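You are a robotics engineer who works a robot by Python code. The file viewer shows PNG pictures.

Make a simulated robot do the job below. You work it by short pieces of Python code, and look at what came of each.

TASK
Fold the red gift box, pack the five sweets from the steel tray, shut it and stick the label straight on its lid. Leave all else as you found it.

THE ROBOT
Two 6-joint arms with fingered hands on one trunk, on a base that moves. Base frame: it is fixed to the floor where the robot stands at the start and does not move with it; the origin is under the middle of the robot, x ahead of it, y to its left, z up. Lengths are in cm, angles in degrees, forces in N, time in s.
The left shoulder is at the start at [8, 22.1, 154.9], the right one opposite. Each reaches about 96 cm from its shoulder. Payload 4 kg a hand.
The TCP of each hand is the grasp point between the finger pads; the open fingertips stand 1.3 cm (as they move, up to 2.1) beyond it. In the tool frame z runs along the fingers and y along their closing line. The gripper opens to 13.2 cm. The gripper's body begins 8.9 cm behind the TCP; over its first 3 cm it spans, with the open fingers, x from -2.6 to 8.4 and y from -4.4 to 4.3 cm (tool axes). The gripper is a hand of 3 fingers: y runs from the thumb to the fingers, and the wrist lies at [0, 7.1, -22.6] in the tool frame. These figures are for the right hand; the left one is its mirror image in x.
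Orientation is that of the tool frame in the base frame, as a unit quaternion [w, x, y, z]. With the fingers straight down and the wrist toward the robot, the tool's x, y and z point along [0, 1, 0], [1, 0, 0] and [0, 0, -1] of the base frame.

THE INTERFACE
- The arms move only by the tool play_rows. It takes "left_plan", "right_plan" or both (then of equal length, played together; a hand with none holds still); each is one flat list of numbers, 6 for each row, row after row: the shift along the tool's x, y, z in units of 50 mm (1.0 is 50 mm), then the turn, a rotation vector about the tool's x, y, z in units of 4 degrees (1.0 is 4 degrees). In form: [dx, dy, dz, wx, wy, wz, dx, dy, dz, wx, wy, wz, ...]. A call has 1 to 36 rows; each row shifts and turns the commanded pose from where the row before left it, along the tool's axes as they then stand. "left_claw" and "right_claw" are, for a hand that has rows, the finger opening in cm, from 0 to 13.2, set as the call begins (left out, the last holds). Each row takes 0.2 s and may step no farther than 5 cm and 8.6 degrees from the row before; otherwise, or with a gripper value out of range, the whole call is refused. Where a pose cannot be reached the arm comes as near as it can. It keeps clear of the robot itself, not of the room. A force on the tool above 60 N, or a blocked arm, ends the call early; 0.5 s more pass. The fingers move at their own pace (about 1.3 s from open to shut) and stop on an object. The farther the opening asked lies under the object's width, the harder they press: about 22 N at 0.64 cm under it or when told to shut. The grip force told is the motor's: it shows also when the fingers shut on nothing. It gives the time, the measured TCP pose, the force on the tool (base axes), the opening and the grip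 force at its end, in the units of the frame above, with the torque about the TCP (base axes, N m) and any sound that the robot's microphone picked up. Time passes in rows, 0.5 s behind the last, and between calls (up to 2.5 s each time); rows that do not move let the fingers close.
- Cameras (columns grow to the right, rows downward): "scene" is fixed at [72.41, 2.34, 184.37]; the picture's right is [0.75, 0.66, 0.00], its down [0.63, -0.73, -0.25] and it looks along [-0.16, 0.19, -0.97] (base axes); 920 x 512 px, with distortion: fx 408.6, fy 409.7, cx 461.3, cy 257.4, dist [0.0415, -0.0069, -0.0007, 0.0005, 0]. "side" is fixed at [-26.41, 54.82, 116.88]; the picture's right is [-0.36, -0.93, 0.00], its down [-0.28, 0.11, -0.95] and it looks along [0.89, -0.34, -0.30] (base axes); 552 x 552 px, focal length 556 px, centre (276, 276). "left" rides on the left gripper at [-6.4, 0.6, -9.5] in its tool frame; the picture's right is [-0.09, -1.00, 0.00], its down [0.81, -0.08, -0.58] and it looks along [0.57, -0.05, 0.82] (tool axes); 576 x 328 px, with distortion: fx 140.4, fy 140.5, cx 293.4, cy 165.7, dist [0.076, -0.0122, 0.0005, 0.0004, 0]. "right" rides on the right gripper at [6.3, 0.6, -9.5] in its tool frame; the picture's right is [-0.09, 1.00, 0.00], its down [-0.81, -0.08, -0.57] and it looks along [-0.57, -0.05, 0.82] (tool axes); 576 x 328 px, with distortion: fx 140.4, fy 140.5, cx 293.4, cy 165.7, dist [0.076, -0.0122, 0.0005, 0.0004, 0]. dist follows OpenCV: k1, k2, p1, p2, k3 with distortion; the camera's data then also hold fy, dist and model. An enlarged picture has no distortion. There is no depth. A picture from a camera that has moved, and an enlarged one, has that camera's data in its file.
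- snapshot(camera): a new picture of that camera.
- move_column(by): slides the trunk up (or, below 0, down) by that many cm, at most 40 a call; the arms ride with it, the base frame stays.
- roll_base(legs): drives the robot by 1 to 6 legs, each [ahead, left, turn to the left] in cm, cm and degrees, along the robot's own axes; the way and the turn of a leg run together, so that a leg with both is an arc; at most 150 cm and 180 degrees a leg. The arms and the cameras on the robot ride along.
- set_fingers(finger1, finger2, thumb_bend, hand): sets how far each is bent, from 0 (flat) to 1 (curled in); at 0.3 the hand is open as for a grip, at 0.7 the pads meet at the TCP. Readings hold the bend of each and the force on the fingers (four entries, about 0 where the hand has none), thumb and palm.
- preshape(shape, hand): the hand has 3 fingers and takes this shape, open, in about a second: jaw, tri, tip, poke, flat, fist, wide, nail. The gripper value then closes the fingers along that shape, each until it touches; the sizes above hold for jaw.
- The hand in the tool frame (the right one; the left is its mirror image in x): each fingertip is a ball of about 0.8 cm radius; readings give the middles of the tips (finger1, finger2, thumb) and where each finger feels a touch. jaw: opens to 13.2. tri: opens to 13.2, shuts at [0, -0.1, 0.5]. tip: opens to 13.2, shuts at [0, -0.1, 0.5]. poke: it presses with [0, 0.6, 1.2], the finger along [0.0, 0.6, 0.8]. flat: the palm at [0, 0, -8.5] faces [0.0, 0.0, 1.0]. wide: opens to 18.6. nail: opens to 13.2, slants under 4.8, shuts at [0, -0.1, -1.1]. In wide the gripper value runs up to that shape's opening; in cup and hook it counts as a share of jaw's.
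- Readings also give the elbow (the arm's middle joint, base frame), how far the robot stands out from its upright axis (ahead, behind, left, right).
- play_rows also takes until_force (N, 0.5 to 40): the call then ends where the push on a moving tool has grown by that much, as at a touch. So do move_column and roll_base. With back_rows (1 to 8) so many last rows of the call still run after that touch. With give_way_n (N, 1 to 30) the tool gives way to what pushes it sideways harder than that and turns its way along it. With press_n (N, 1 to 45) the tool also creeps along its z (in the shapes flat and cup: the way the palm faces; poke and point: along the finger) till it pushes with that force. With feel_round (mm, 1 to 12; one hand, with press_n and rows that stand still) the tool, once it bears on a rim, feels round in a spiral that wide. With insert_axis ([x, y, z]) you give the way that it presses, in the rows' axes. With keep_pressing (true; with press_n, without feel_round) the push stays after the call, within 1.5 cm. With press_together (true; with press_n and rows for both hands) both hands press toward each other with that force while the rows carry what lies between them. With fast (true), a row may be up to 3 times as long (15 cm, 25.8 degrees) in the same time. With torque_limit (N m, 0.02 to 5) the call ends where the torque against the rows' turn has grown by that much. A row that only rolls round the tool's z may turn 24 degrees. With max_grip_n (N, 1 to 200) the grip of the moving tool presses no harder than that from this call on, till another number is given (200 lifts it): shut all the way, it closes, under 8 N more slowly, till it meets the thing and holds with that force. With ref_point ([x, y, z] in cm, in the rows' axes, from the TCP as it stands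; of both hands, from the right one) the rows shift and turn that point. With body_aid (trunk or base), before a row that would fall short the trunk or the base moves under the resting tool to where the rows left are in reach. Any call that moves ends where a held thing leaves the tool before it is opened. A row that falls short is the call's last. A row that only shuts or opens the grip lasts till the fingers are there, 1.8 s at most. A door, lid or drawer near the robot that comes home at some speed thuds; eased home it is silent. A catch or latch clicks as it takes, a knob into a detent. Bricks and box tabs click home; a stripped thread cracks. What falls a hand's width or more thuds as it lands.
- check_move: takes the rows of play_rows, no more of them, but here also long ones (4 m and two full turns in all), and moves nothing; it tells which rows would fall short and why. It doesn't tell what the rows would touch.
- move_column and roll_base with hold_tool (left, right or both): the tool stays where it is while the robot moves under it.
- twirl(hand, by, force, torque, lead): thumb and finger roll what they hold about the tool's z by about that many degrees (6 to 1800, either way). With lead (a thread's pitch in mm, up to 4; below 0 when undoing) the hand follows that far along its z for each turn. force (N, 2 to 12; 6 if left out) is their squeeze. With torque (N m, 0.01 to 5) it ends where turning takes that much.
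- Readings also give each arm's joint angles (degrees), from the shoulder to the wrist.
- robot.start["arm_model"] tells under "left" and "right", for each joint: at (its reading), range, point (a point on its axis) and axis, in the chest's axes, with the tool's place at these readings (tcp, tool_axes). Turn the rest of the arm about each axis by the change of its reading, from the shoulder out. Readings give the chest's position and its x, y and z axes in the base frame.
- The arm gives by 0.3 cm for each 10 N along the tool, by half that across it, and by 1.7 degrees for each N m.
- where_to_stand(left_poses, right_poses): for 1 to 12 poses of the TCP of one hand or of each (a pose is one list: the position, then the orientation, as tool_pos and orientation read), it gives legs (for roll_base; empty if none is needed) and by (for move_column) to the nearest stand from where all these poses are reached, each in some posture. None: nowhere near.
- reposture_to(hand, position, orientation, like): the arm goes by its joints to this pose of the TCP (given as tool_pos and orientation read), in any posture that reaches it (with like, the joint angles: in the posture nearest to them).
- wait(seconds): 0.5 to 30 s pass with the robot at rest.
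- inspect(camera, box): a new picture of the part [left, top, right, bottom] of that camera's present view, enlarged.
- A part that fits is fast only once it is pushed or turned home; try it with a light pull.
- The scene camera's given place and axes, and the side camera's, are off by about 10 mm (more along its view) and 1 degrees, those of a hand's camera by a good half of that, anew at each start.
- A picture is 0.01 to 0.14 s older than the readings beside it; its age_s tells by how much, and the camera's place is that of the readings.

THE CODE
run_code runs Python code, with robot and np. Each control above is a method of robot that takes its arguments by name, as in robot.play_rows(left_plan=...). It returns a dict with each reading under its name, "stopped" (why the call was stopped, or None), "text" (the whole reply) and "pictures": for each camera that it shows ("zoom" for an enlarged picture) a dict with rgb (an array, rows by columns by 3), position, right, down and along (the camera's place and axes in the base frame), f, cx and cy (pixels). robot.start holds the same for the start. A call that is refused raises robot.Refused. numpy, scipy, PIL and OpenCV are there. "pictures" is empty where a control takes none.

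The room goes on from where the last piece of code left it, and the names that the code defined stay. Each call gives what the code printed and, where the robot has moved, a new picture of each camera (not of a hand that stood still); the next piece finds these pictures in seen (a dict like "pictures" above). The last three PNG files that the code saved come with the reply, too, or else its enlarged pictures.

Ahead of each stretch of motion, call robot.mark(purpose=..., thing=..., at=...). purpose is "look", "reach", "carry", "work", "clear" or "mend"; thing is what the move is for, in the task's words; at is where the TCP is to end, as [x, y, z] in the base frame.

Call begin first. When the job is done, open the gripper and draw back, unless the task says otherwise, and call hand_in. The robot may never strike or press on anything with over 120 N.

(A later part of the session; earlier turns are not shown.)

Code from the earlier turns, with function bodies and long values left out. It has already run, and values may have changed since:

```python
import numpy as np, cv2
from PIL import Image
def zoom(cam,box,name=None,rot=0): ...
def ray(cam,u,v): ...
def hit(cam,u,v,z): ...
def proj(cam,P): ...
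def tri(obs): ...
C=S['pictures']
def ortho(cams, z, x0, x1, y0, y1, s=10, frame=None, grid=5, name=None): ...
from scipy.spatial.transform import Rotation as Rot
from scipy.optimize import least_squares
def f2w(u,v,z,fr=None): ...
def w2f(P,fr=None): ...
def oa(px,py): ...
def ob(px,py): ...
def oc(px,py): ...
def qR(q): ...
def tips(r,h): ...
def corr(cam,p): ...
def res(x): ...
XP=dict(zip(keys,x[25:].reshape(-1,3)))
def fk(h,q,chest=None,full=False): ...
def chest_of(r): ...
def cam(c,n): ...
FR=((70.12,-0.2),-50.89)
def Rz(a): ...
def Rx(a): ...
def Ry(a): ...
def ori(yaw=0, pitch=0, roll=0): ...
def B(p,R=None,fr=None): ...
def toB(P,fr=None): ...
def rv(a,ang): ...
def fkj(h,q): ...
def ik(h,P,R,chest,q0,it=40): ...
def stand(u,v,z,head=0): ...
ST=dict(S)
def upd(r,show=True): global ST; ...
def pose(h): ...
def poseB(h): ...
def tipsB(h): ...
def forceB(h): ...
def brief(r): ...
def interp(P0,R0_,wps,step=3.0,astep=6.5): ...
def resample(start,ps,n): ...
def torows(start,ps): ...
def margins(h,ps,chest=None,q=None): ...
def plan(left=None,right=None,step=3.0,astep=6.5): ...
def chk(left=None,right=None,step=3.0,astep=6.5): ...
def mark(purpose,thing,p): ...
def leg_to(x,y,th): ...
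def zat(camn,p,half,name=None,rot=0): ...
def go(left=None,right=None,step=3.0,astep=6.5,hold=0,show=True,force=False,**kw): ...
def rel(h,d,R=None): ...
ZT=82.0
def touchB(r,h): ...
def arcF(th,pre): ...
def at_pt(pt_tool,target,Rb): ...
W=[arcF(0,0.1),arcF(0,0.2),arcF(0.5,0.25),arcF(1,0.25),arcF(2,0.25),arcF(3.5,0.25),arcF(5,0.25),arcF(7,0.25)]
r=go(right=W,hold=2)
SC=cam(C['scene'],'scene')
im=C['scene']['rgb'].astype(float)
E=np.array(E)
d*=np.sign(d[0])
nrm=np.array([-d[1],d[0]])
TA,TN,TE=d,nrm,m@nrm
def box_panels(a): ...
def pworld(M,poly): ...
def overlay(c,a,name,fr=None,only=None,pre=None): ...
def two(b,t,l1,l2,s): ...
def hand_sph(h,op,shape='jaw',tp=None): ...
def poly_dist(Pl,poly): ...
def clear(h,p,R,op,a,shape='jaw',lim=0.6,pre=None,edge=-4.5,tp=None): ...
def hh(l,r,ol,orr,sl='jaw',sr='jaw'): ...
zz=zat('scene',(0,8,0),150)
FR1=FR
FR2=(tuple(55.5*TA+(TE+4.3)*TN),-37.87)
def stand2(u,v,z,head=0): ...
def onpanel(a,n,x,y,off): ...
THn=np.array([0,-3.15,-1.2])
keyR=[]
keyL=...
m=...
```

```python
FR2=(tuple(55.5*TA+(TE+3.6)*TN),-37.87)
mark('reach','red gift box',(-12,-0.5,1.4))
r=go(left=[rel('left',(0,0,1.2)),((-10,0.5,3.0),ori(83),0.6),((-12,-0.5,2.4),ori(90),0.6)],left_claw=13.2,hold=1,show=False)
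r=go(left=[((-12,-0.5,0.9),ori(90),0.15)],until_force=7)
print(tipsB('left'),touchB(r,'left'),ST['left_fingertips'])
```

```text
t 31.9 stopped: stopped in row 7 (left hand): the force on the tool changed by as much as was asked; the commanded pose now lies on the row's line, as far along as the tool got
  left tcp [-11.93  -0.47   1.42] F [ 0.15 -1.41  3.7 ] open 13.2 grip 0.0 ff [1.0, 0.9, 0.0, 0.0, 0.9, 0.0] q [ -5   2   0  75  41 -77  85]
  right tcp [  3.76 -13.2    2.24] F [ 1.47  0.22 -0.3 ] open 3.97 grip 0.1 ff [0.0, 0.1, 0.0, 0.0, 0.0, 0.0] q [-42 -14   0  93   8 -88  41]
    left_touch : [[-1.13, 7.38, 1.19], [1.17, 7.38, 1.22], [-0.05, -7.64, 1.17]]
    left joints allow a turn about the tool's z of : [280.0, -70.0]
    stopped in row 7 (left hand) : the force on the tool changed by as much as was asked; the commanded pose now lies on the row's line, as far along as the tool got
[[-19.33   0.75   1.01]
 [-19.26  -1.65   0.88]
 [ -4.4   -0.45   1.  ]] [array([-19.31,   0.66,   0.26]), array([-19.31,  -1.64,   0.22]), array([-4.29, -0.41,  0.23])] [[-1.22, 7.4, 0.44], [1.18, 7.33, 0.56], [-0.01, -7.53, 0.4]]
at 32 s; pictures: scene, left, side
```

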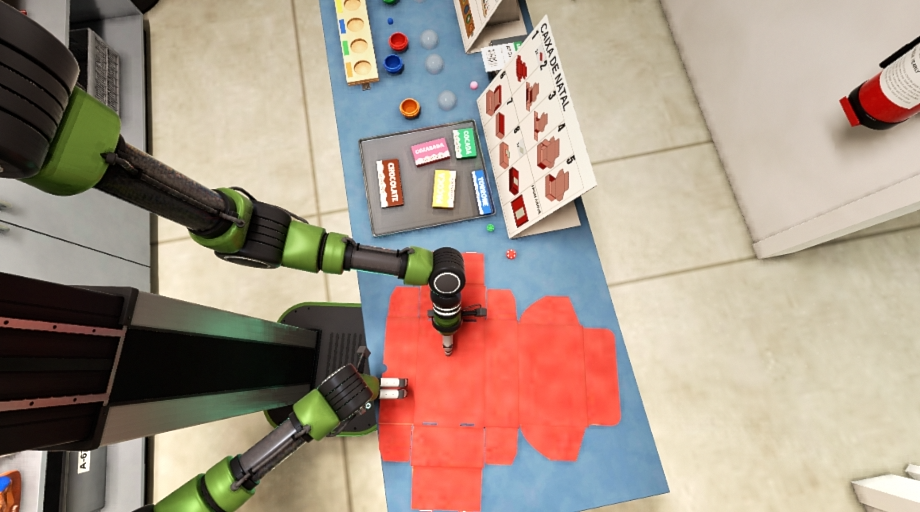

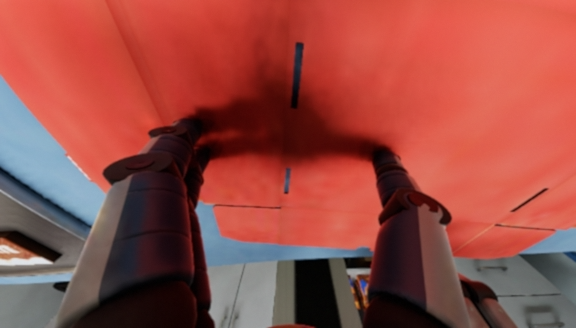

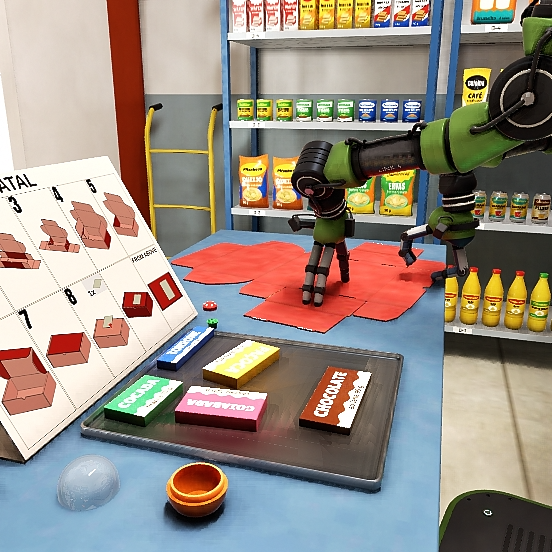

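```python
x0,y0,t0=ST['robot x, y, heading'];rb=w2f([x0,y0,0],FR1);P=f2w(rb[0],rb[1],0,FR2);leg=leg_to(P[0],P[1],t0+FR2[1]-FR1[1]);print(rb,P,leg)
robot.mark(purpose='work',thing='red gift box: slide it to the table edge',at=[float(x) for x in B((-12,-0.5,1.3),fr=FR2)])
r=go(left=[rel('left',(0,0,-0.05))],hold=2,press_n=7,keep_pressing=True,force=True)
r=robot.roll_base(legs=[leg],until_force=30)
FR=FR2;upd(r);print(r['robot x, y, heading'],P)
zz=zat('scene',(0,8,0),150);overlay(zz,{},'a.png')
```

```text
[ -0.02 -46.12   0.  ] [ 32.38 -48.74   0.  ] [-15.310749161809373, -12.226507021663082, 13.020000000000003]
t 32.7 stopped: None
  left tcp [-11.93  -0.52   1.44] F [ 0.01 -0.14  6.6 ] open 13.15 grip 0.0 ff [1.6, 2.2, 0.0, 0.0, 3.4, 0.0] q [ -4   2   0  75  41 -77  85]
  right tcp [  3.76 -13.27   2.26] F [ 0.35 -0.67 -0.2 ] open 3.97 grip 0.1 ff [0.0, 0.0, 0.1, 0.0, 0.0, 0.1] q [-42 -14   0  93   8 -88  41]
    left_mean force : [-0.81, -0.26, 5.6]
    left_still pressing with : 7
    left_touch : [[-1.08, 7.41, 1.18], [1.27, 7.4, 1.21], [0.02, -7.47, 1.2]]
    right_mean force : [0.08, 0.35, -0.04]
    left joints allow a turn about the tool's z of : [280.0, -70.0]
t 37.3 stopped: None
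  left tcp [-12.25  -0.76   1.45] F [-0.32  1.39  6.2 ] open 12.96 grip 0.0 ff [1.5, 1.9, 0.0, 0.1, 2.4, 0.1] q [ -4   2   0  74  41 -77  84]
  right tcp [  3.55 -13.46   2.17] F [ 0.26 -0.18 -0.3 ] open 3.97 grip 0.1 ff [0.0, 0.1, 0.1, 0.0, 0.0, 0.0] q [-42 -14   0  93   8 -88  41]
    left_touch : [[-1.06, 7.46, 1.22], [1.16, 7.41, 1.13], [-0.02, -7.49, 1.1]]
[31.92, -48.78, 52.2] [ 32.38 -48.74   0.  ]
at 37 s; pictures: scene, right, left, side, a.png
```

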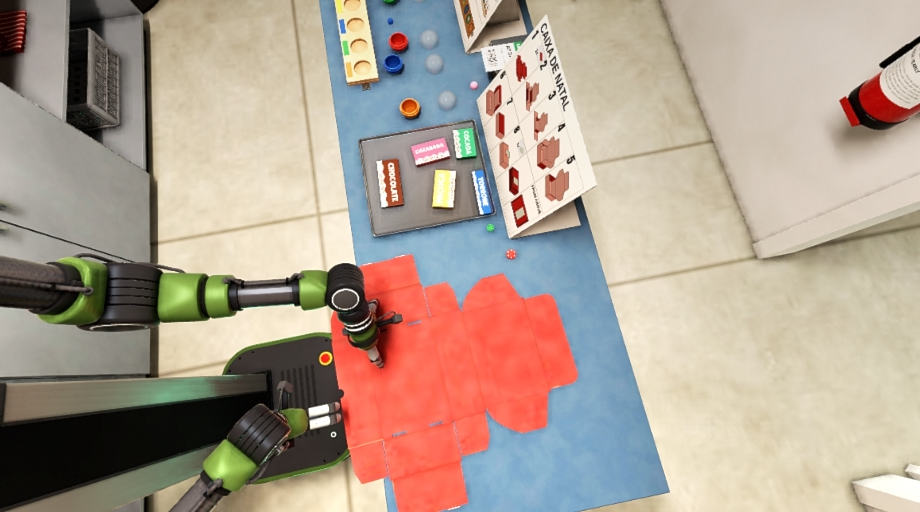

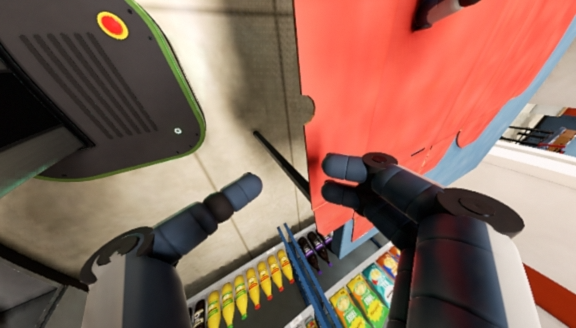

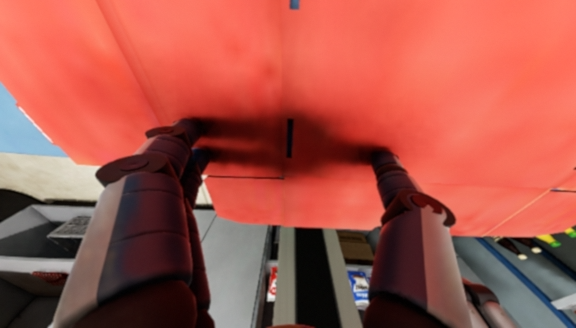

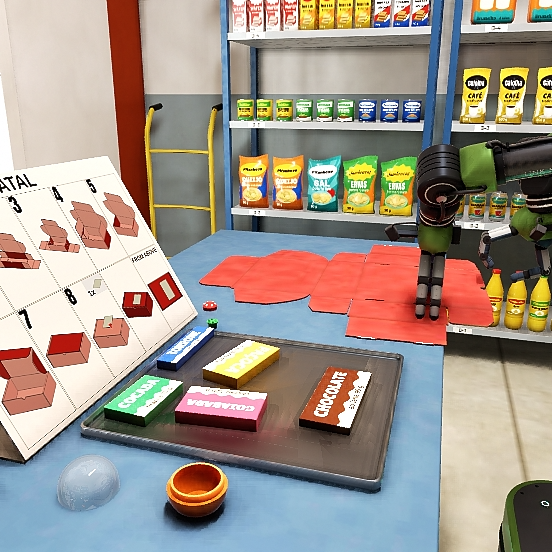

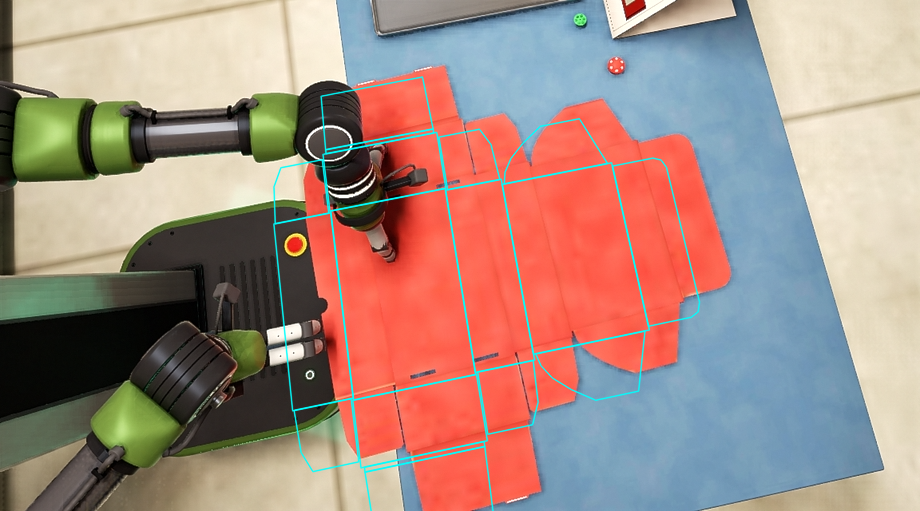

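```python
def redmask(rgb):
    f=rgb.astype(float);return (f[...,0]>1.7*f[...,1])&(f[...,0]>1.7*f[...,2])&(f[...,0]>70)
def fit_pts(obs,fr0,a0={},free=()):
    # obs: (cam, (panel,x,y[,off]), (px,py))
    def unpack(x): 
        a=dict(a0);a.update({k:x[3+i] for i,k in enumerate(free)});return ((x[0],x[1]),x[2]),a
    def r(x):
        fr,a=unpack(x);P=box_panels(a);o=[]
        for c,m,p in obs:
            M=P[m[0]][0];X=B(M[:3,:3]@np.array([m[1],m[2],m[3] if len(m)>3 else 0.125])+M[:3,3],fr=fr)
            o+=list((proj(c,X)[0]-p)/c['f']*np.linalg.norm(X-c['position']))
        return np.array(o)
    s=least_squares(r,[*fr0[0],fr0[1]]+[a0.get(k,0) for k in free],loss='soft_l1',f_scale=0.15)
    fr,a=unpack(s.x);print('fit',np.round(fr[0],2),round(fr[1],2),{k:round(float(v),1) for k,v in a.items()},'res',np.round(np.abs(s.fun).max(),2));return fr,a
fr,a=fit_pts([(zz,('base',12,-4.35),(423.5,374)),(zz,('base',12,4.35),(485.5,356)),(zz,('base',-12,4.35),(448,184)),(zz,('dL',-7.2,12.85),(603,99)),(zz,('dR',7.2,12.85),(677,362)),(zz,('iL',-8.05,7.6),(444,66)),(zz,('iR',8.05,7.6),(541,492))],FR)
FR=fr
def edge_v(u): 
    p0=f2w(u,0,0)[:2];p1=f2w(u,1,0)[:2];return (TE-p0@TN)/((p1-p0)@TN)
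print([round(edge_v(u),1) for u in(-29,-19,0,19,29)])
overlay(zz,{},'a.png');brief({})
print(tipsB('left'),tipsB('right'))
z1=zat('side',(0,-10,2),60,'b.png')
```

```text
fit [63.09 -7.77] -34.98 {} res 0.34
[np.float64(-7.2), np.float64(-7.7), np.float64(-8.7), np.float64(-9.6), np.float64(-10.1)]
t None stopped: None
  left tcp [-11.6   -5.25   1.45] F [-0.25  1.41  6.2 ] open 12.96 grip 0.0 ff [1.5, 1.9, 0.0, 0.1, 2.4, 0.1] q [ -4   2   0  74  41 -77  84]
  right tcp [  3.53 -18.73   2.17] F [ 0.25 -0.19 -0.3 ] open 3.97 grip 0.1 ff [0.0, 0.1, 0.1, 0.0, 0.0, 0.0] q [-42 -14   0  93   8 -88  41]
[[-18.94  -3.68   1.04]
 [-18.98  -6.08   0.91]
 [ -4.06  -5.64   1.02]] [[  2.34 -16.74   4.47]
 [  4.84 -16.88   4.49]
 [  3.38 -21.83   1.86]]
at 37 s; pictures: a.png, b.png
```

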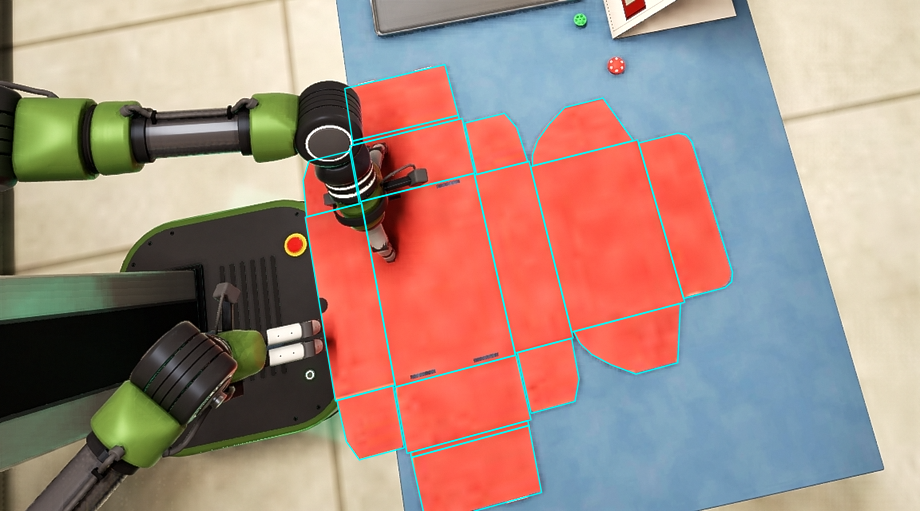

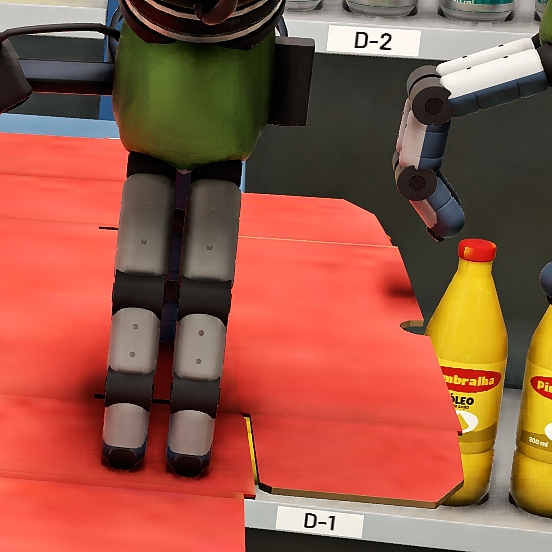

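```python
FRt=(tuple((np.array(FR[0])@TA)*TA+(TE+3.5)*TN),-37.87)
pl,Rl=poseB('left');Pw,Rw=B(pl,Rl,FRt);tgt=(toB(Pw),Rz(-FR[1])@Rw);print(tgt[0],pl)
# right hand first, out of the way and toward the lid
Rr=[((8,-16,8),ori(10,30)),((22,2,10),ori(60,38)),((21,15,6),ori(87,42))]
print(margins('right',plan(right=Rr)['right']))
mark('reach','red gift box: lid and back wall',Rr[-1][0])
r=go(right=Rr,step=3.5,astep=8,right_claw=4.6)
mark('work','red gift box: slide it to the table edge',tgt[0])
r=go(left=[tgt+(0.45,)],press_n=5)
zz=zat('scene',(0,4,0),150);Image.fromarray(zz['rgb']).save('a.png')
```

```text
[-12.11  -9.82   1.45] [-11.6   -5.25   1.45]
{'margin': np.float64(8.5), 'at': 14, 'n': 16, 'err': np.float64(4.34), 'dq': np.float64(35.5), 'q': array([  7,  48,   0,  10,   2, -58, -97])}
right {'margin': np.float64(17.2), 'at': 2, 'n': 14, 'err': np.float64(3.49), 'dq': np.float64(25.7), 'q': array([  7,  39,   0,  28,   2, -68, -97])}
Traceback (most recent call last):
  File "code30", line 8, in <module>
    r=go(right=Rr,step=3.5,astep=8,right_claw=4.6)
  File "code17", line 10, in go
    raise RuntimeError('not moved: '+t)
RuntimeError: not moved: right hand would fall short: row 14 (row 14: the arm is stretched; short by 2.5 cm and 5.0 degrees; the last pose is in reach with the trunk moved by -5.0 cm; with body_aid the robot looks for a place from which the rows are in reach)
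right fingertips at the last pose, as now bent (base frame): [[87.0, -7.6, 90.7], [88.5, -5.7, 90.7], [91.2, -9.3, 86.9]]
at 37 s; pictures: scene, side
```

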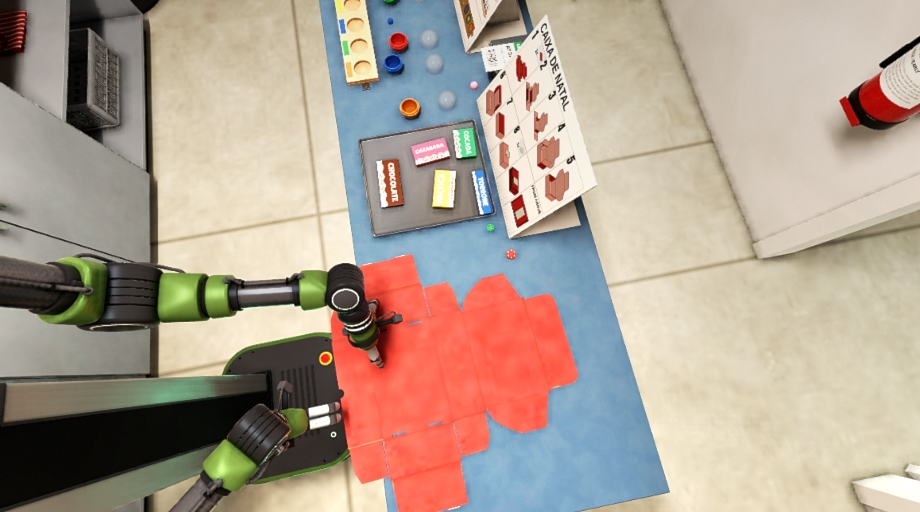

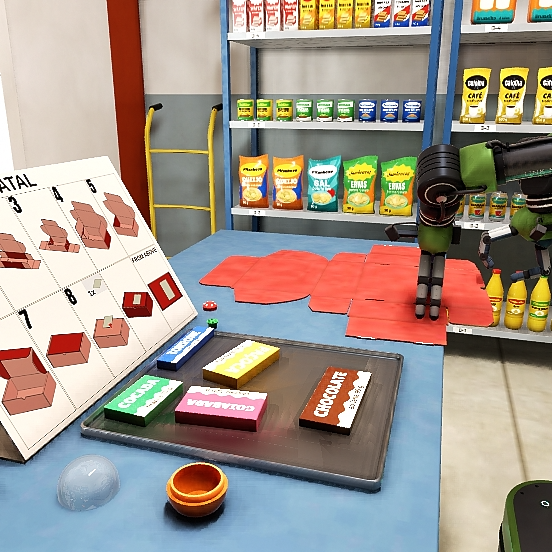

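```python
mark('work','red gift box: slide it to the table edge',tgt[0])
r=go(left=[tgt+(0.45,)],press_n=5)
zz=zat('scene',(0,4,0),150);overlay(zz,{},'a.png',fr=FRt)
z1=zat('side',(0,0,2),110,'b.png')
```

```text
t 40.2 stopped: None
  left tcp [-12.08  -9.53   1.48] F [1.11 2.6  6.7 ] open 13.2 grip 0.1 ff [0.8, 3.0, 0.1, 0.0, 3.0, 0.0] q [ -5  -4   0  82  41 -78  83]
  right tcp [  3.53 -18.73   2.17] F [0.21 0.39 0.1 ] open 3.97 grip 0.1 ff [0.0, 0.1, 0.0, 0.0, 0.0, 0.0] q [-42 -14   0  93   8 -88  41]
    left_touch : [[-1.13, 7.45, 1.18], [1.2, 7.28, 1.27], [-0.02, -7.51, 1.2]]
    left joints allow a turn about the tool's z of : [280.0, -70.0]
at 40 s; pictures: scene, left, side, a.png, b.png
```

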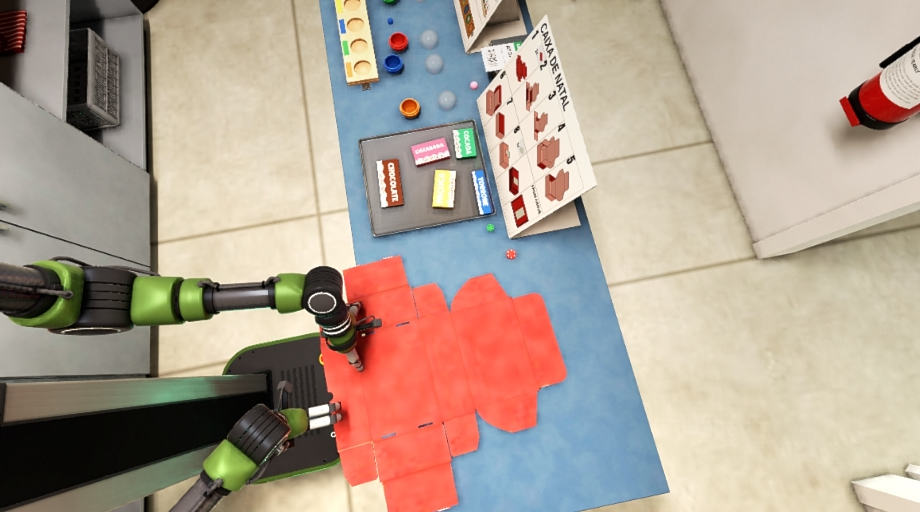

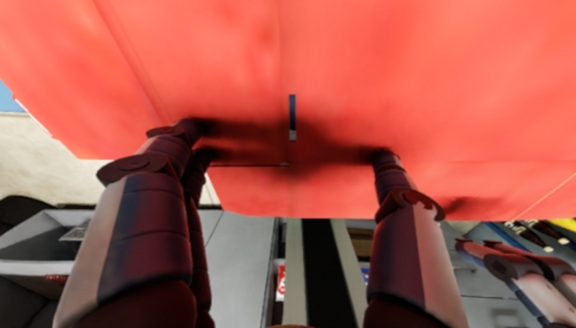

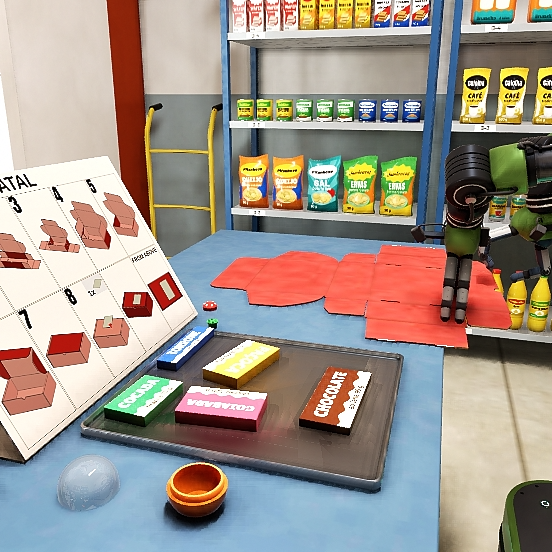

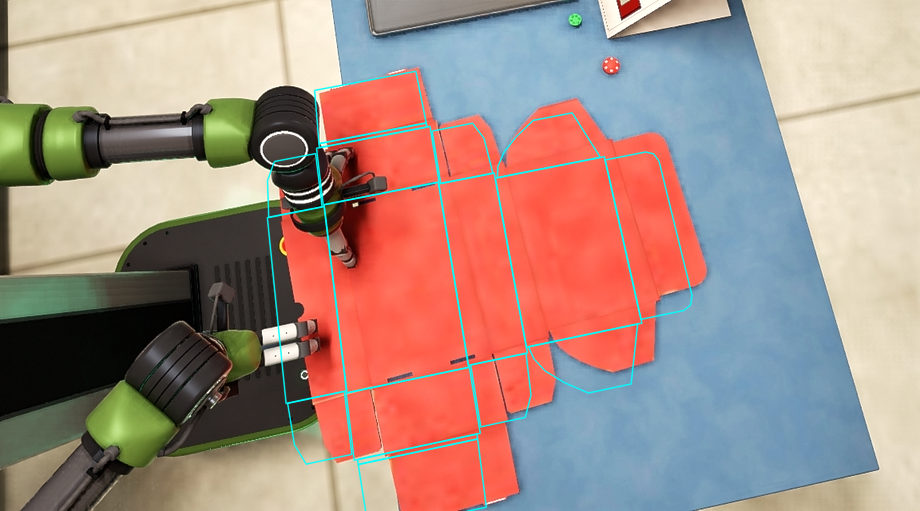

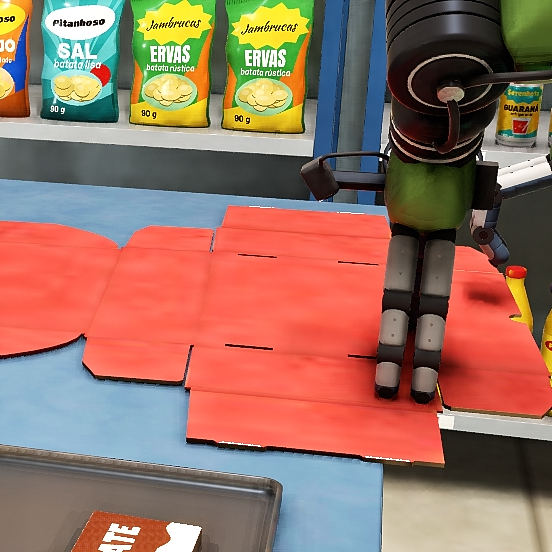

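```python
fr,a=fit_pts([(zz,('base',12,-4.35),(399.5,377.5)),(zz,('base',12,4.35),(462.5,360)),(zz,('dL',-7.2,12.85),(576,99)),(zz,('dR',7.2,12.85),(654,359)),(zz,('iL',-8.05,7.6),(419,68)),(zz,('iR',8.05,7.6),(519,494))],FR)
FR=fr
print([round(float(edge_v(u)),1) for u in(-29,-19,0,19,29)])
print(tipsB('left'),tipsB('right'))
overlay(zz,{},'a.png');overlay(z1,{},'b.png')
```

```text
fit [61.4  -9.83] -33.98 {} res 0.34
[-4.0, -4.7, -6.0, -7.3, -8.0]
[[-19.2   -4.6    1.09]
 [-19.4   -7.05   0.95]
 [ -4.49  -7.53   1.04]] [[  2.3  -14.12   4.47]
 [  4.81 -14.3    4.49]
 [  3.25 -19.23   1.86]]
at 40 s; pictures: a.png, b.png
```

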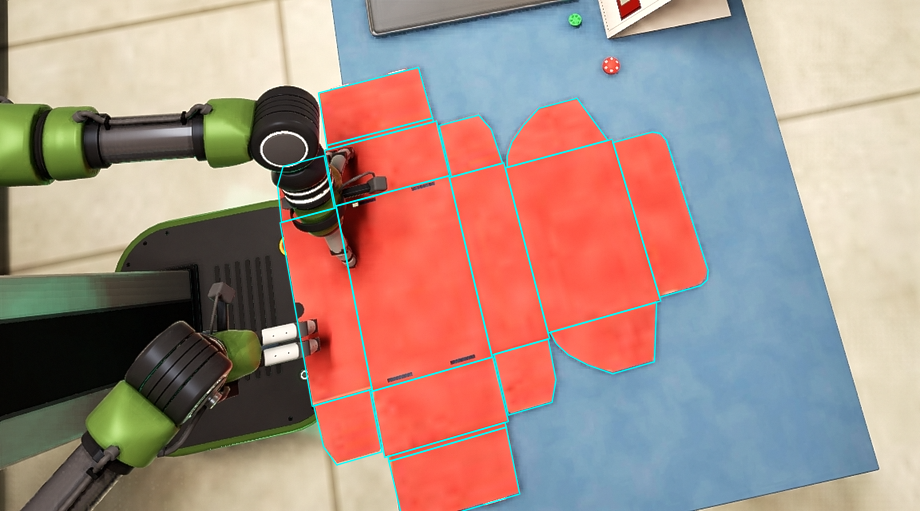

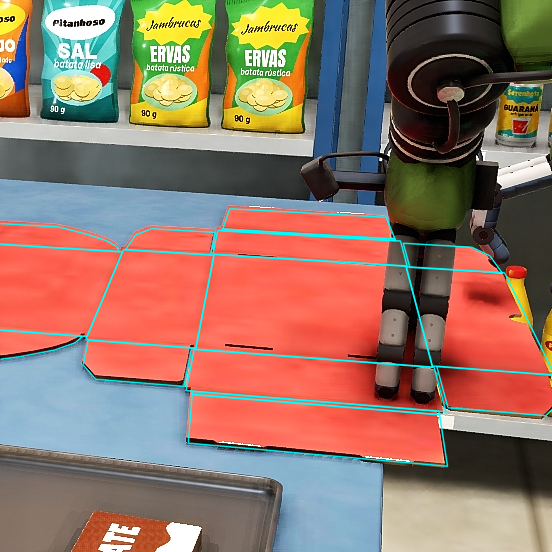

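```python
mark('reach','red gift box: lid and back wall',(17.5,24,3))
r=upd(robot.move_column(by=-9,hold_tool='both'))
pre=at_pt(THn,(21.5,24.5,2.2),ori(90,44))
Rr=[((8,-13,8),ori(10,30)),((22,8,9),ori(65,40)),((20.5,20,5.5),ori(85,43)),pre+(1.5,)]
print(margins('right',plan(right=Rr)['right']),clear('right',*pre,4.6,{},'nail'))
r=go(right=Rr,step=3.5,astep=8,right_claw=4.6)
print(tipsB('right'),ST['right_fingertips'])
z1=zat('side',(0,12,4),120,'b.png')
```

```text
t 42.1 stopped: None
  left tcp [-12.07  -6.8    1.48] F [1.85 1.37 5.1 ] open 13.04 grip 0.0 ff [2.1, 0.6, 0.1, 0.1, 1.8, 0.0] q [ -5  -7   0 100  40 -90  93]
  right tcp [  3.44 -16.17   2.21] F [-0.16 -0.47 -0.4 ] open 3.97 grip 0.1 ff [0.0, 0.0, 0.1, 0.0, 0.0, 0.0] q [ -42  -16    0  110    8 -102   43]
    left_touch : [[-1.11, 7.4, 1.24], [1.16, 7.53, 1.21], [0.11, -7.52, 1.14]]
{'margin': np.float64(-11.7), 'at': 16, 'n': 21, 'err': np.float64(6.04), 'dq': np.float64(49.2), 'q': array([  4,  64,   0, -10,   4, -54, -99])} {}
right {'margin': np.float64(2.3), 'at': 2, 'n': 19, 'err': np.float64(6.04), 'dq': np.float64(17.0), 'q': array([  4,  43,   0,  34,   3, -77, -97])}
Traceback (most recent call last):
  File "code33", line 7, in <module>
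    r=go(right=Rr,step=3.5,astep=8,right_claw=4.6)
  File "code17", line 10, in go
    raise RuntimeError('not moved: '+t)
RuntimeError: not moved: right hand would fall short: row 16, 17, 18, 19 (row 16: the arm is stretched; short by 1.5 cm and 1.0 degrees; the last pose is in reach with the trunk moved by -15.0 cm; with body_aid the robot looks for a place from which the rows are in reach)
right fingertips at the last pose, as now bent (base frame): [[88.6, -0.1, 88.2], [89.9, 1.9, 88.2], [92.7, -1.4, 84.3]]
at 42 s; pictures: scene, side
```

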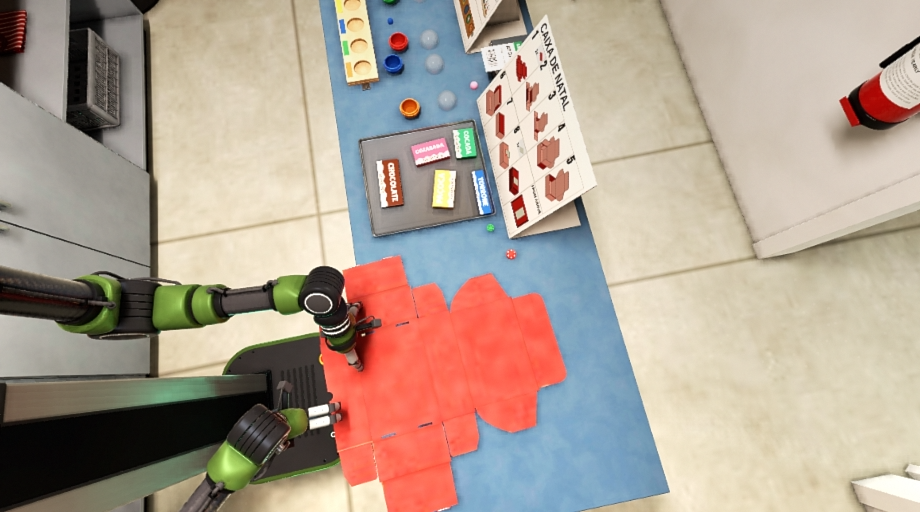

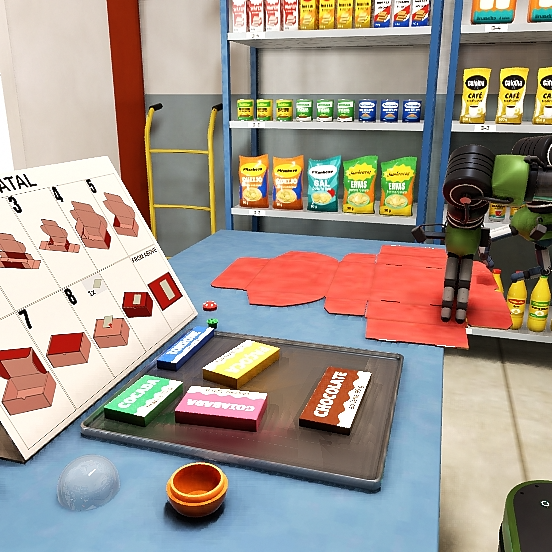

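```python
def tiltM(al):
    e0=np.array([0,edge_v(0),0]);ax=np.array([19,edge_v(19)-edge_v(0),0]);ax/=np.linalg.norm(ax)
    M=np.eye(4);M[:3,:3]=Rot.from_rotvec(ax*np.radians(al)).as_matrix();M[:3,3]=e0-M[:3,:3]@e0;return M
M8=tiltM(9);ch=chest_of(ST)
for yaw in(90,75,60):
  for pit in(40,48):
    for ph in(8,18,28):
        Rb=Rx(ph)@ori(yaw,pit);dirh=np.array([-np.sin(np.radians(yaw)),np.cos(np.radians(yaw)),0])
        t1=np.array([14.8,24,2.2]);t0=t1-dirh*5.5
        o=[]
        for t in(t0,t1):
            k=at_pt(THn,t,Rb);q,e,m=ik('right',*B(*k),ch,[0,30,0,50,0,-70,-90]);o.append((int(m) if e<.1 else None,clear('right',*k,4.6,{},'nail',pre=M8,lim=0.4)))
        print(yaw,pit,ph,o)
```

```text
90 40 8 [(None, {'dR': ('ftip', 0.2)}), (None, {'lid': ('ftip', 0.3), 'dR': ('tprox', 0.2)})]
90 40 18 [(10, {'dR': ('ftip', 0.0)}), (18, {'lid': ('ftip', 0.1), 'dR': ('tprox', 0.2)})]
90 40 28 [(37, {'dR': ('ftip', -0.4)}), (39, {'lid': ('ftip', -0.3), 'dR': ('tprox', 0.3)})]
90 48 8 [(None, {}), (None, {})]
90 48 18 [(None, {}), (None, {})]
90 48 28 [(26, {'dR': ('ftip', 0.2)}), (31, {'lid': ('ftip', 0.3)})]
75 40 8 [(None, {}), (None, {'lid': ('ftip', 0.3), 'dR': ('tprox', 0.3)})]
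75 40 18 [(37, {}), (30, {'lid': ('ftip', 0.3)})]
75 40 28 [(47, {'dR': ('ftip', 0.3)}), (42, {'lid': ('ftip', 0.1)})]
75 48 8 [(None, {}), (None, {})]
75 48 18 [(32, {}), (26, {})]
75 48 28 [(42, {}), (38, {})]
60 40 8 [(35, {}), (None, {'lid': ('ftip', 0.2), 'dR': ('ftip', 0.3)})]
60 40 18 [(48, {}), (37, {})]
60 40 28 [(55, {}), (46, {})]
60 48 8 [(37, {}), (15, {})]
60 48 18 [(47, {'table': ('tprox', 0.2)}), (37, {'table': ('tprox', 0.2)})]
60 48 28 [(52, {'table': ('tprox', -0.3)}), (43, {'table': ('tprox', -0.3)})]
at 42 s; pictures: none, as the robot has not moved
```

```python
Rl0=Rx(18)@ori(72,46)
pre=at_pt(THn,(20.6,22.3,2.1),Rl0)
Rr=[((8,-13,8),ori(10,31)),((21,6,9),Rx(12)@ori(55,42)),(pre[0]+[1,-2,2.5],Rl0),pre+(1.5,)]
print(margins('right',plan(right=Rr)['right']),clear('right',*pre,4.6,{},'nail'))
mark('reach','red gift box: lid and back wall',pre[0])
r=go(right=Rr,step=3.5,astep=8,right_claw=4.6)
print(tipsB('right'),ST['right_fingertips'])
pl,Rl=poseB('left');PL0=(pl.copy(),Rl.copy())
def tl_(al): M=tiltM(al);return (M[:3,:3]@PL0[0]+M[:3,3],M[:3,:3]@PL0[1])
mark('work','red gift box: rock it over the edge',tl_(9)[0])
r=go(left=[tl_(a) for a in(1,2.5,4,5.5,7,8,9)])
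z1=zat('side',(0,12,4),125,'b.png')
```

```text
{'margin': np.float64(3.6), 'at': 2, 'n': 20, 'err': np.float64(0.0), 'dq': np.float64(12.1), 'q': array([  5,  35,   0,  39,  10, -55, -86])} {}
t 46.3 stopped: None
  left tcp [-12.07  -6.84   1.47] F [1.46 1.95 4.7 ] open 12.99 grip 0.1 ff [0.7, 2.0, 0.0, 0.0, 2.3, 0.0] q [ -5  -7   0 100  40 -90  93]
  right tcp [17.8  22.73  3.56] F [ 0.69 -0.14  0.6 ] open 4.53 grip 0.1 ff [0.1, 0.1, 0.0, 0.0, 0.0, 0.0] q [  5  33   0  43  10 -57 -86]
    left_touch : [[-1.2, 7.44, 1.14], [1.23, 7.34, 1.18], [-0.03, -7.49, 1.08]]
    right joints allow a turn about the tool's z of : [30.0, -60.0]
[[16.14 21.1   6.15]
 [16.89 23.3   6.86]
 [20.65 22.24  1.85]] [[1.23, 3.07, -1.08], [-1.2, 3.07, -1.08], [0.06, -3.16, -1.15]]
t 48.1 stopped: None
  left tcp [-12.05  -7.     1.25] F [-0.36 -0.    6.9 ] open 13.17 grip 0.0 ff [1.0, 3.5, 0.0, 0.1, 3.0, 0.0] q [ -5 -13   0 104  40 -82  87]
  right tcp [17.8  22.7   3.57] F [-0.39 -0.5  -0.7 ] open 4.53 grip 0.0 ff [0.0, 0.1, 0.0, 0.0, 0.1, 0.0] q [  5  33   0  43  10 -57 -86]
    left_touch : [[-1.13, 7.37, 1.27], [1.25, 7.51, 1.15], [0.03, -7.44, 1.06]]
    left joints allow a turn about the tool's z of : [60.0, -70.0]
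at 48 s; pictures: scene, right, left, side, b.png
```

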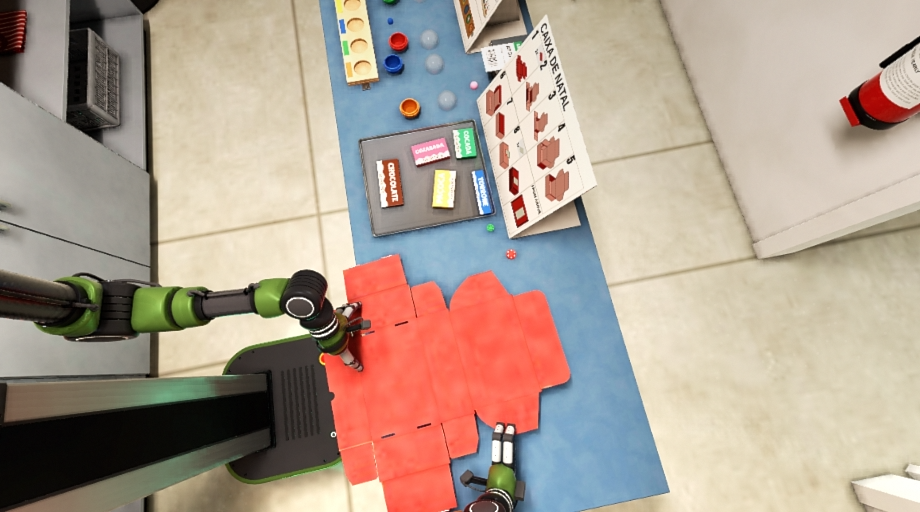

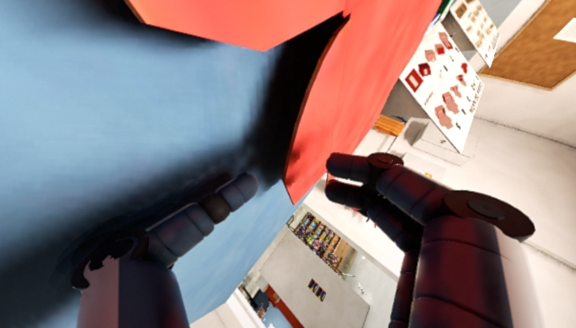

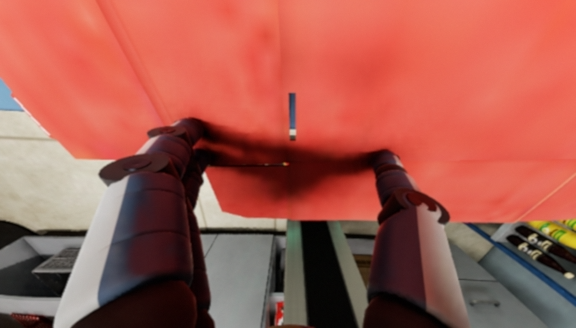

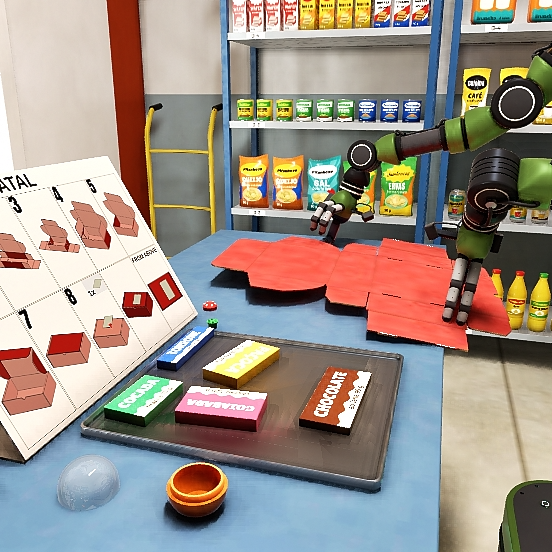

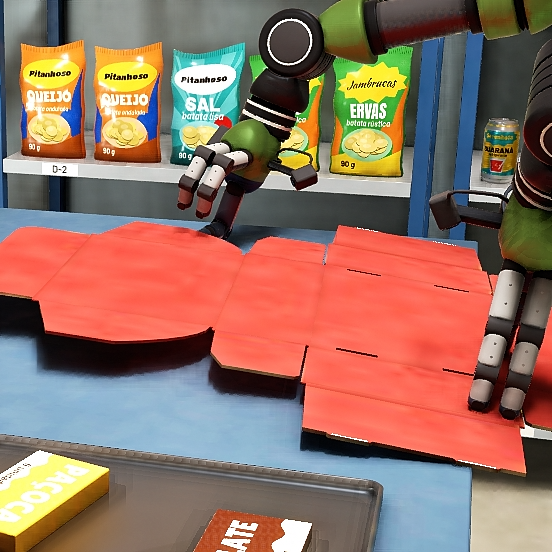

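```python
zz=zat('scene',(0,18,3),110,'a.png')
def side_h(c,px,uv):
    o,d=ray(c,*px);P=B((uv[0],uv[1],0));t=((P-o)[:2]@d[:2])/(d[:2]@d[:2]);return toB(o+d*t)
print(side_h(z1,(46,331),(-18.8,29.2)),side_h(z1,(133,221),(18.8,29.2)),side_h(z1,(301,428),(-29.5,7.6)),side_h(z1,(339,225),(29.5,7.6)),side_h(z1,(211,353),(-17.5,15.8)),side_h(z1,(35,297),(-11.6,32.4)))
overlay(z1,{'B':-3},'b.png',pre=tiltM(8.5))
overlay(zz,{'B':-3},'a.png',pre=tiltM(8.5))
```

```text
[-18.7   28.85   3.71] [18.79 29.23  4.06] [-29.5    7.6    1.72] [29.51  7.41  2.24] [-17.47  15.57   2.44] [-11.43  31.81   4.22]
at 48 s; pictures: b.png, a.png
```

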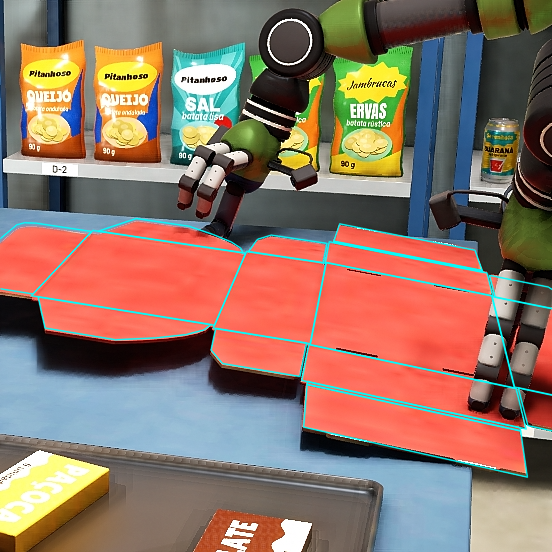

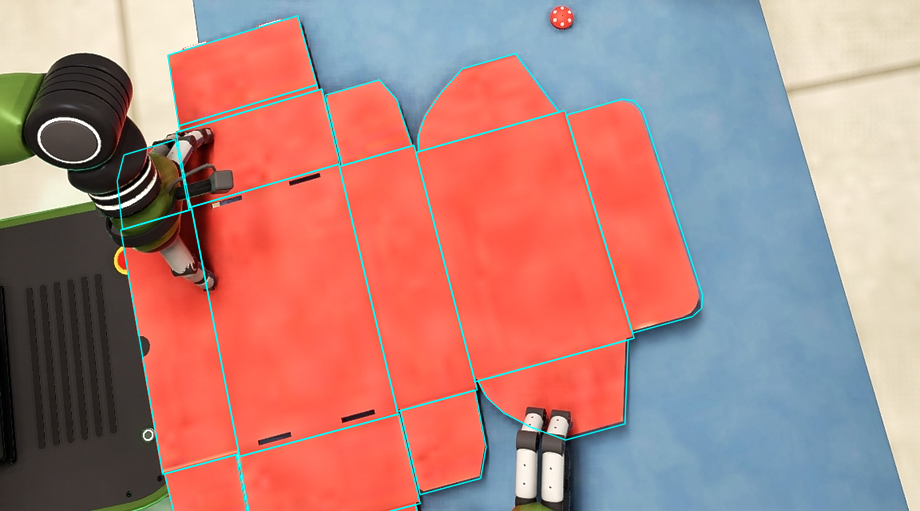

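```python
THn=np.array([0.02,-3.16,-1.17])
k1=at_pt(THn,(13.6,24.3,1.95),Rl0)
print(clear('right',*k1,4.6,{'B':-3},'nail',pre=tiltM(8.5),lim=1),margins('right',plan(right=[k1])['right']))
mark('reach','red gift box: lid and back wall',k1[0])
r=go(right=[k1+(1.2,)],until_force=5,show=False);print(r['stopped'],tipsB('right'))
Rh=Rx(32)@ori(90,3.3)
TO=np.array([[-1.2,7.37,.5],[1.2,7.37,.5],[0,-7.53,.42]]);print(TO@Rh.T)
hp=at_pt(TO[2],(-1.5,0.8,1.0),Rh)
L=[(tl_(5)[0]+[0,-.1,0.3],tl_(5)[1]),(poseB('left')[0]+[0.5,1.5,2.4],Rx(14)@ori(89,1)),(hp[0]+[0,-0.6,2.0],Rh,2.0)]
print(margins('left',plan(left=L+[hp])['left']),clear('left',*hp,13.2,{'B':112}))
mark('work','red gift box: hold the base down',hp[0])
r=go(left=L,show=False)
r=go(left=[(hp[0]-[0,0,0.6],Rh,0.25)],until_force=14)
print(tipsB('left'),touchB(r,'right'))
z1=zat('side',(0,12,4),125,'b.png')
```

```text
{'dR': ('tprox', -0.3), 'table': ('tprox', 0.5)} {'margin': np.float64(29.3), 'at': 2, 'n': 3, 'err': np.float64(0.0), 'dq': np.float64(4.3), 'q': array([ -2,  39,   0,  31,   8, -51, -78])}
None [[ 8.99 23.32  6.31]
 [ 9.75 25.52  7.02]
 [13.53 24.46  2.03]]
[[-7.39  1.06  0.57]
 [-7.39 -0.98 -0.7 ]
 [ 7.49  0.45 -0.72]]
{'margin': np.float64(29.0), 'at': 0, 'n': 7, 'err': np.float64(0.0), 'dq': np.float64(7.8), 'q': array([-15, -13,   0, 100,  34, -51,  85])} {'base': ('ttip', -0.0), 'lid': ('cam', 0.0), 'L': ('ftip', -0.0), 'table': ('ttip', 0.2)}
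t 56.2 stopped: None
  left tcp [-9.04  0.41  1.71] F [-1.58 -5.17 11.  ] open 13.02 grip 0.0 ff [0.0, 3.3, 0.0, 0.0, 8.3, 0.0] q [-15 -14   0 101  34 -51  84]
  right tcp [10.57 24.86  3.69] F [-0.3  -0.45 -1.2 ] open 4.59 grip 0.0 ff [0.0, 0.0, 0.0, 0.1, 1.8, 0.1] q [ -2  38   0  35   8 -53 -78]
    left_touch : [None, [1.6, 8.21, 1.01], [0.53, -8.25, 0.94]]
    right_touch : [None, None, [-0.1, -3.87, -3.52]]
    left joints allow a turn about the tool's z of : [290.0, -40.0]
[[-16.48   1.47   2.2 ]
 [-16.63  -0.62   1.08]
 [ -1.49   0.82   1.1 ]] [None, None, array([15.57, 23.52,  2.88])]
at 56 s; pictures: scene, right, left, side, b.png
```

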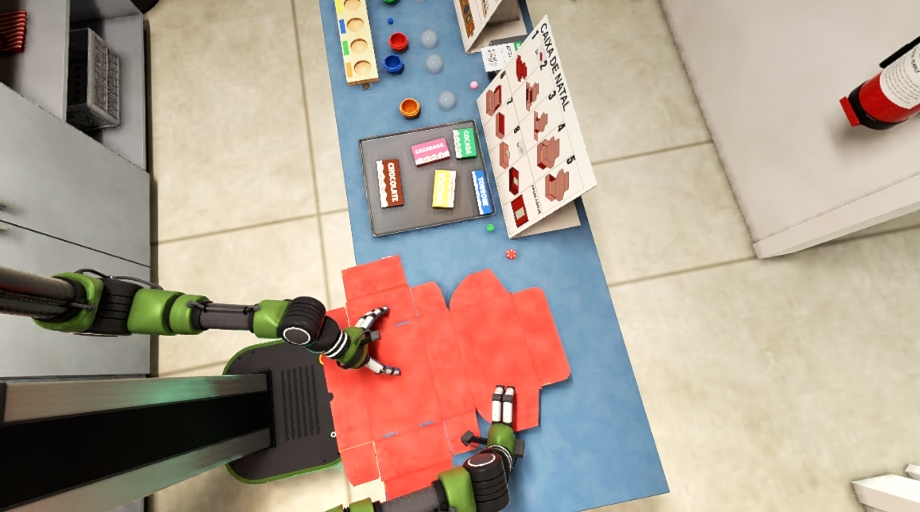

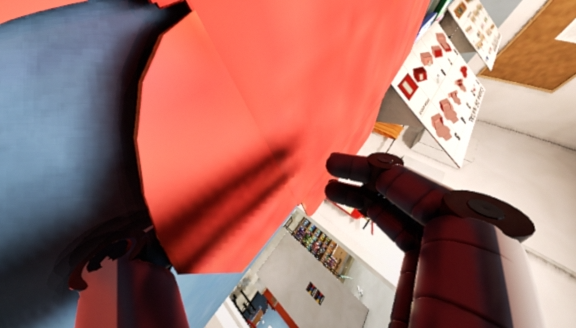

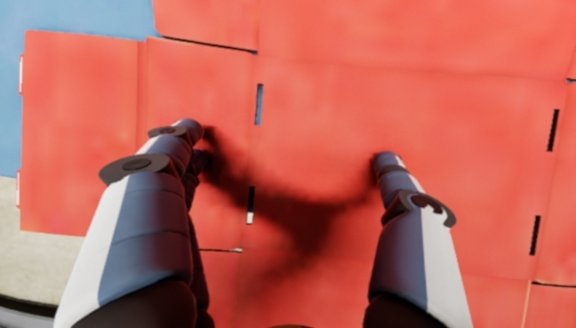

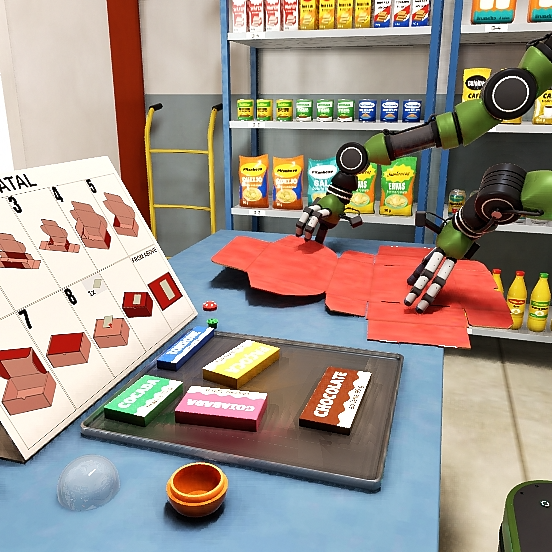

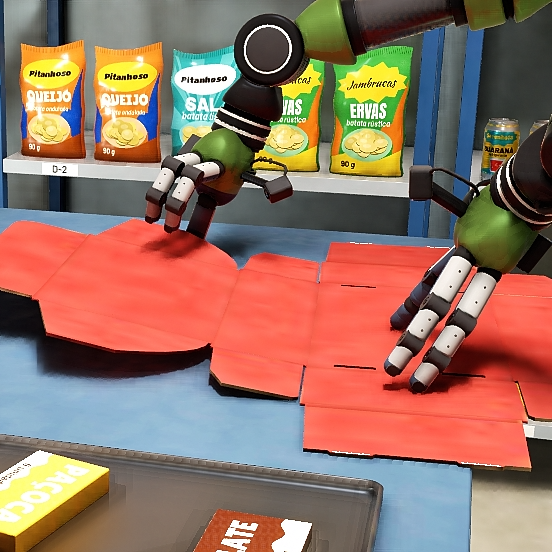

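```python
pr,Rr0=poseB('right');T0=pr+Rr0@THn;CB=np.array([0,8.25,0.125])
def lidp(th,lag=0): return at_pt(THn,CB+Rx(th-10)@(T0-CB),Rx(th-10-lag)@Rr0)
W=[lidp(t,max(0,(t-30)*0.25)) for t in range(15,116,5)]
ps=plan(right=W)['right'];q=ST['right_joint angles']
for t,(P,R) in zip(range(15,116,5),ps):
    q,e,m=ik('right',P,R,chest_of(ST),q)
    if t%15==0 or t==115: print(t,np.round(q).astype(int),round(e,2),int(m),clear('right',toB(P),Rz(-FR[1])@R,4.6,{'B':t},'nail',edge=-7))
mark('work','red gift box: raise the back wall',W[-1][0])
r=go(right=W[:7],hold=2)
print(touchB(r,'right'))
z1=zat('side',(0,12,10),135,'b.png')
```

```text
15 [ -2  32   0  44   8 -52 -78] 0.02 42 {'dR': ('tprox', -0.8)}
30 [ -2  19   0  66  10 -46 -80] 0.0 64 {'dR': ('tprox', -0.8)}
45 [ -2  10   0  79  12 -39 -82] 0.0 68 {'dR': ('tprox', -0.8)}
60 [ -2   2   0  87  17 -28 -87] 0.0 59 {'dR': ('tprox', -0.8)}
75 [  -1   -5    0   91   34  -15 -105] 0.01 55 {'dR': ('tprox', -0.8)}
90 [  -1  -11    0   90  122  -10 -194] 0.0 -22 {'dR': ('tprox', -0.8)}
105 [  -1  -14    0   85  160  -27 -233] 0.01 -61 {'dR': ('tprox', -0.9)}
115 [   0  -14    0   78  166  -41 -240] 0.0 -68 {'dR': ('tprox', -0.9)}
t 58.3 stopped: None
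  left tcp [-8.84  0.32  1.78] F [-1.76 -2.03 13.6 ] open 13.19 grip 0.0 ff [0.1, 4.6, 0.1, 0.0, 8.3, 0.1] q [-15 -14   0 101  34 -51  84]
  right tcp [10.48 20.04 12.62] F [ 1.66  0.4  -2.1 ] open 4.57 grip 0.0 ff [0.1, 0.1, 0.0, 0.0, 3.1, 0.1] q [ -2  10   0  80  12 -40 -82]
    left_mean force : [-2.78, -0.71, 12.57]
    left_touch : [None, [1.48, 8.04, 1.1], [0.44, -8.14, 0.96]]
    right_mean force : [1.63, -0.18, -2.39]
    right_touch : [None, None, [0.01, -3.8, -3.41]]
    right joints allow a turn about the tool's z of : [300.0, -30.0]
[None, None, array([15.33, 19.31, 11.17])]
at 58 s; pictures: scene, right, side, b.png
```

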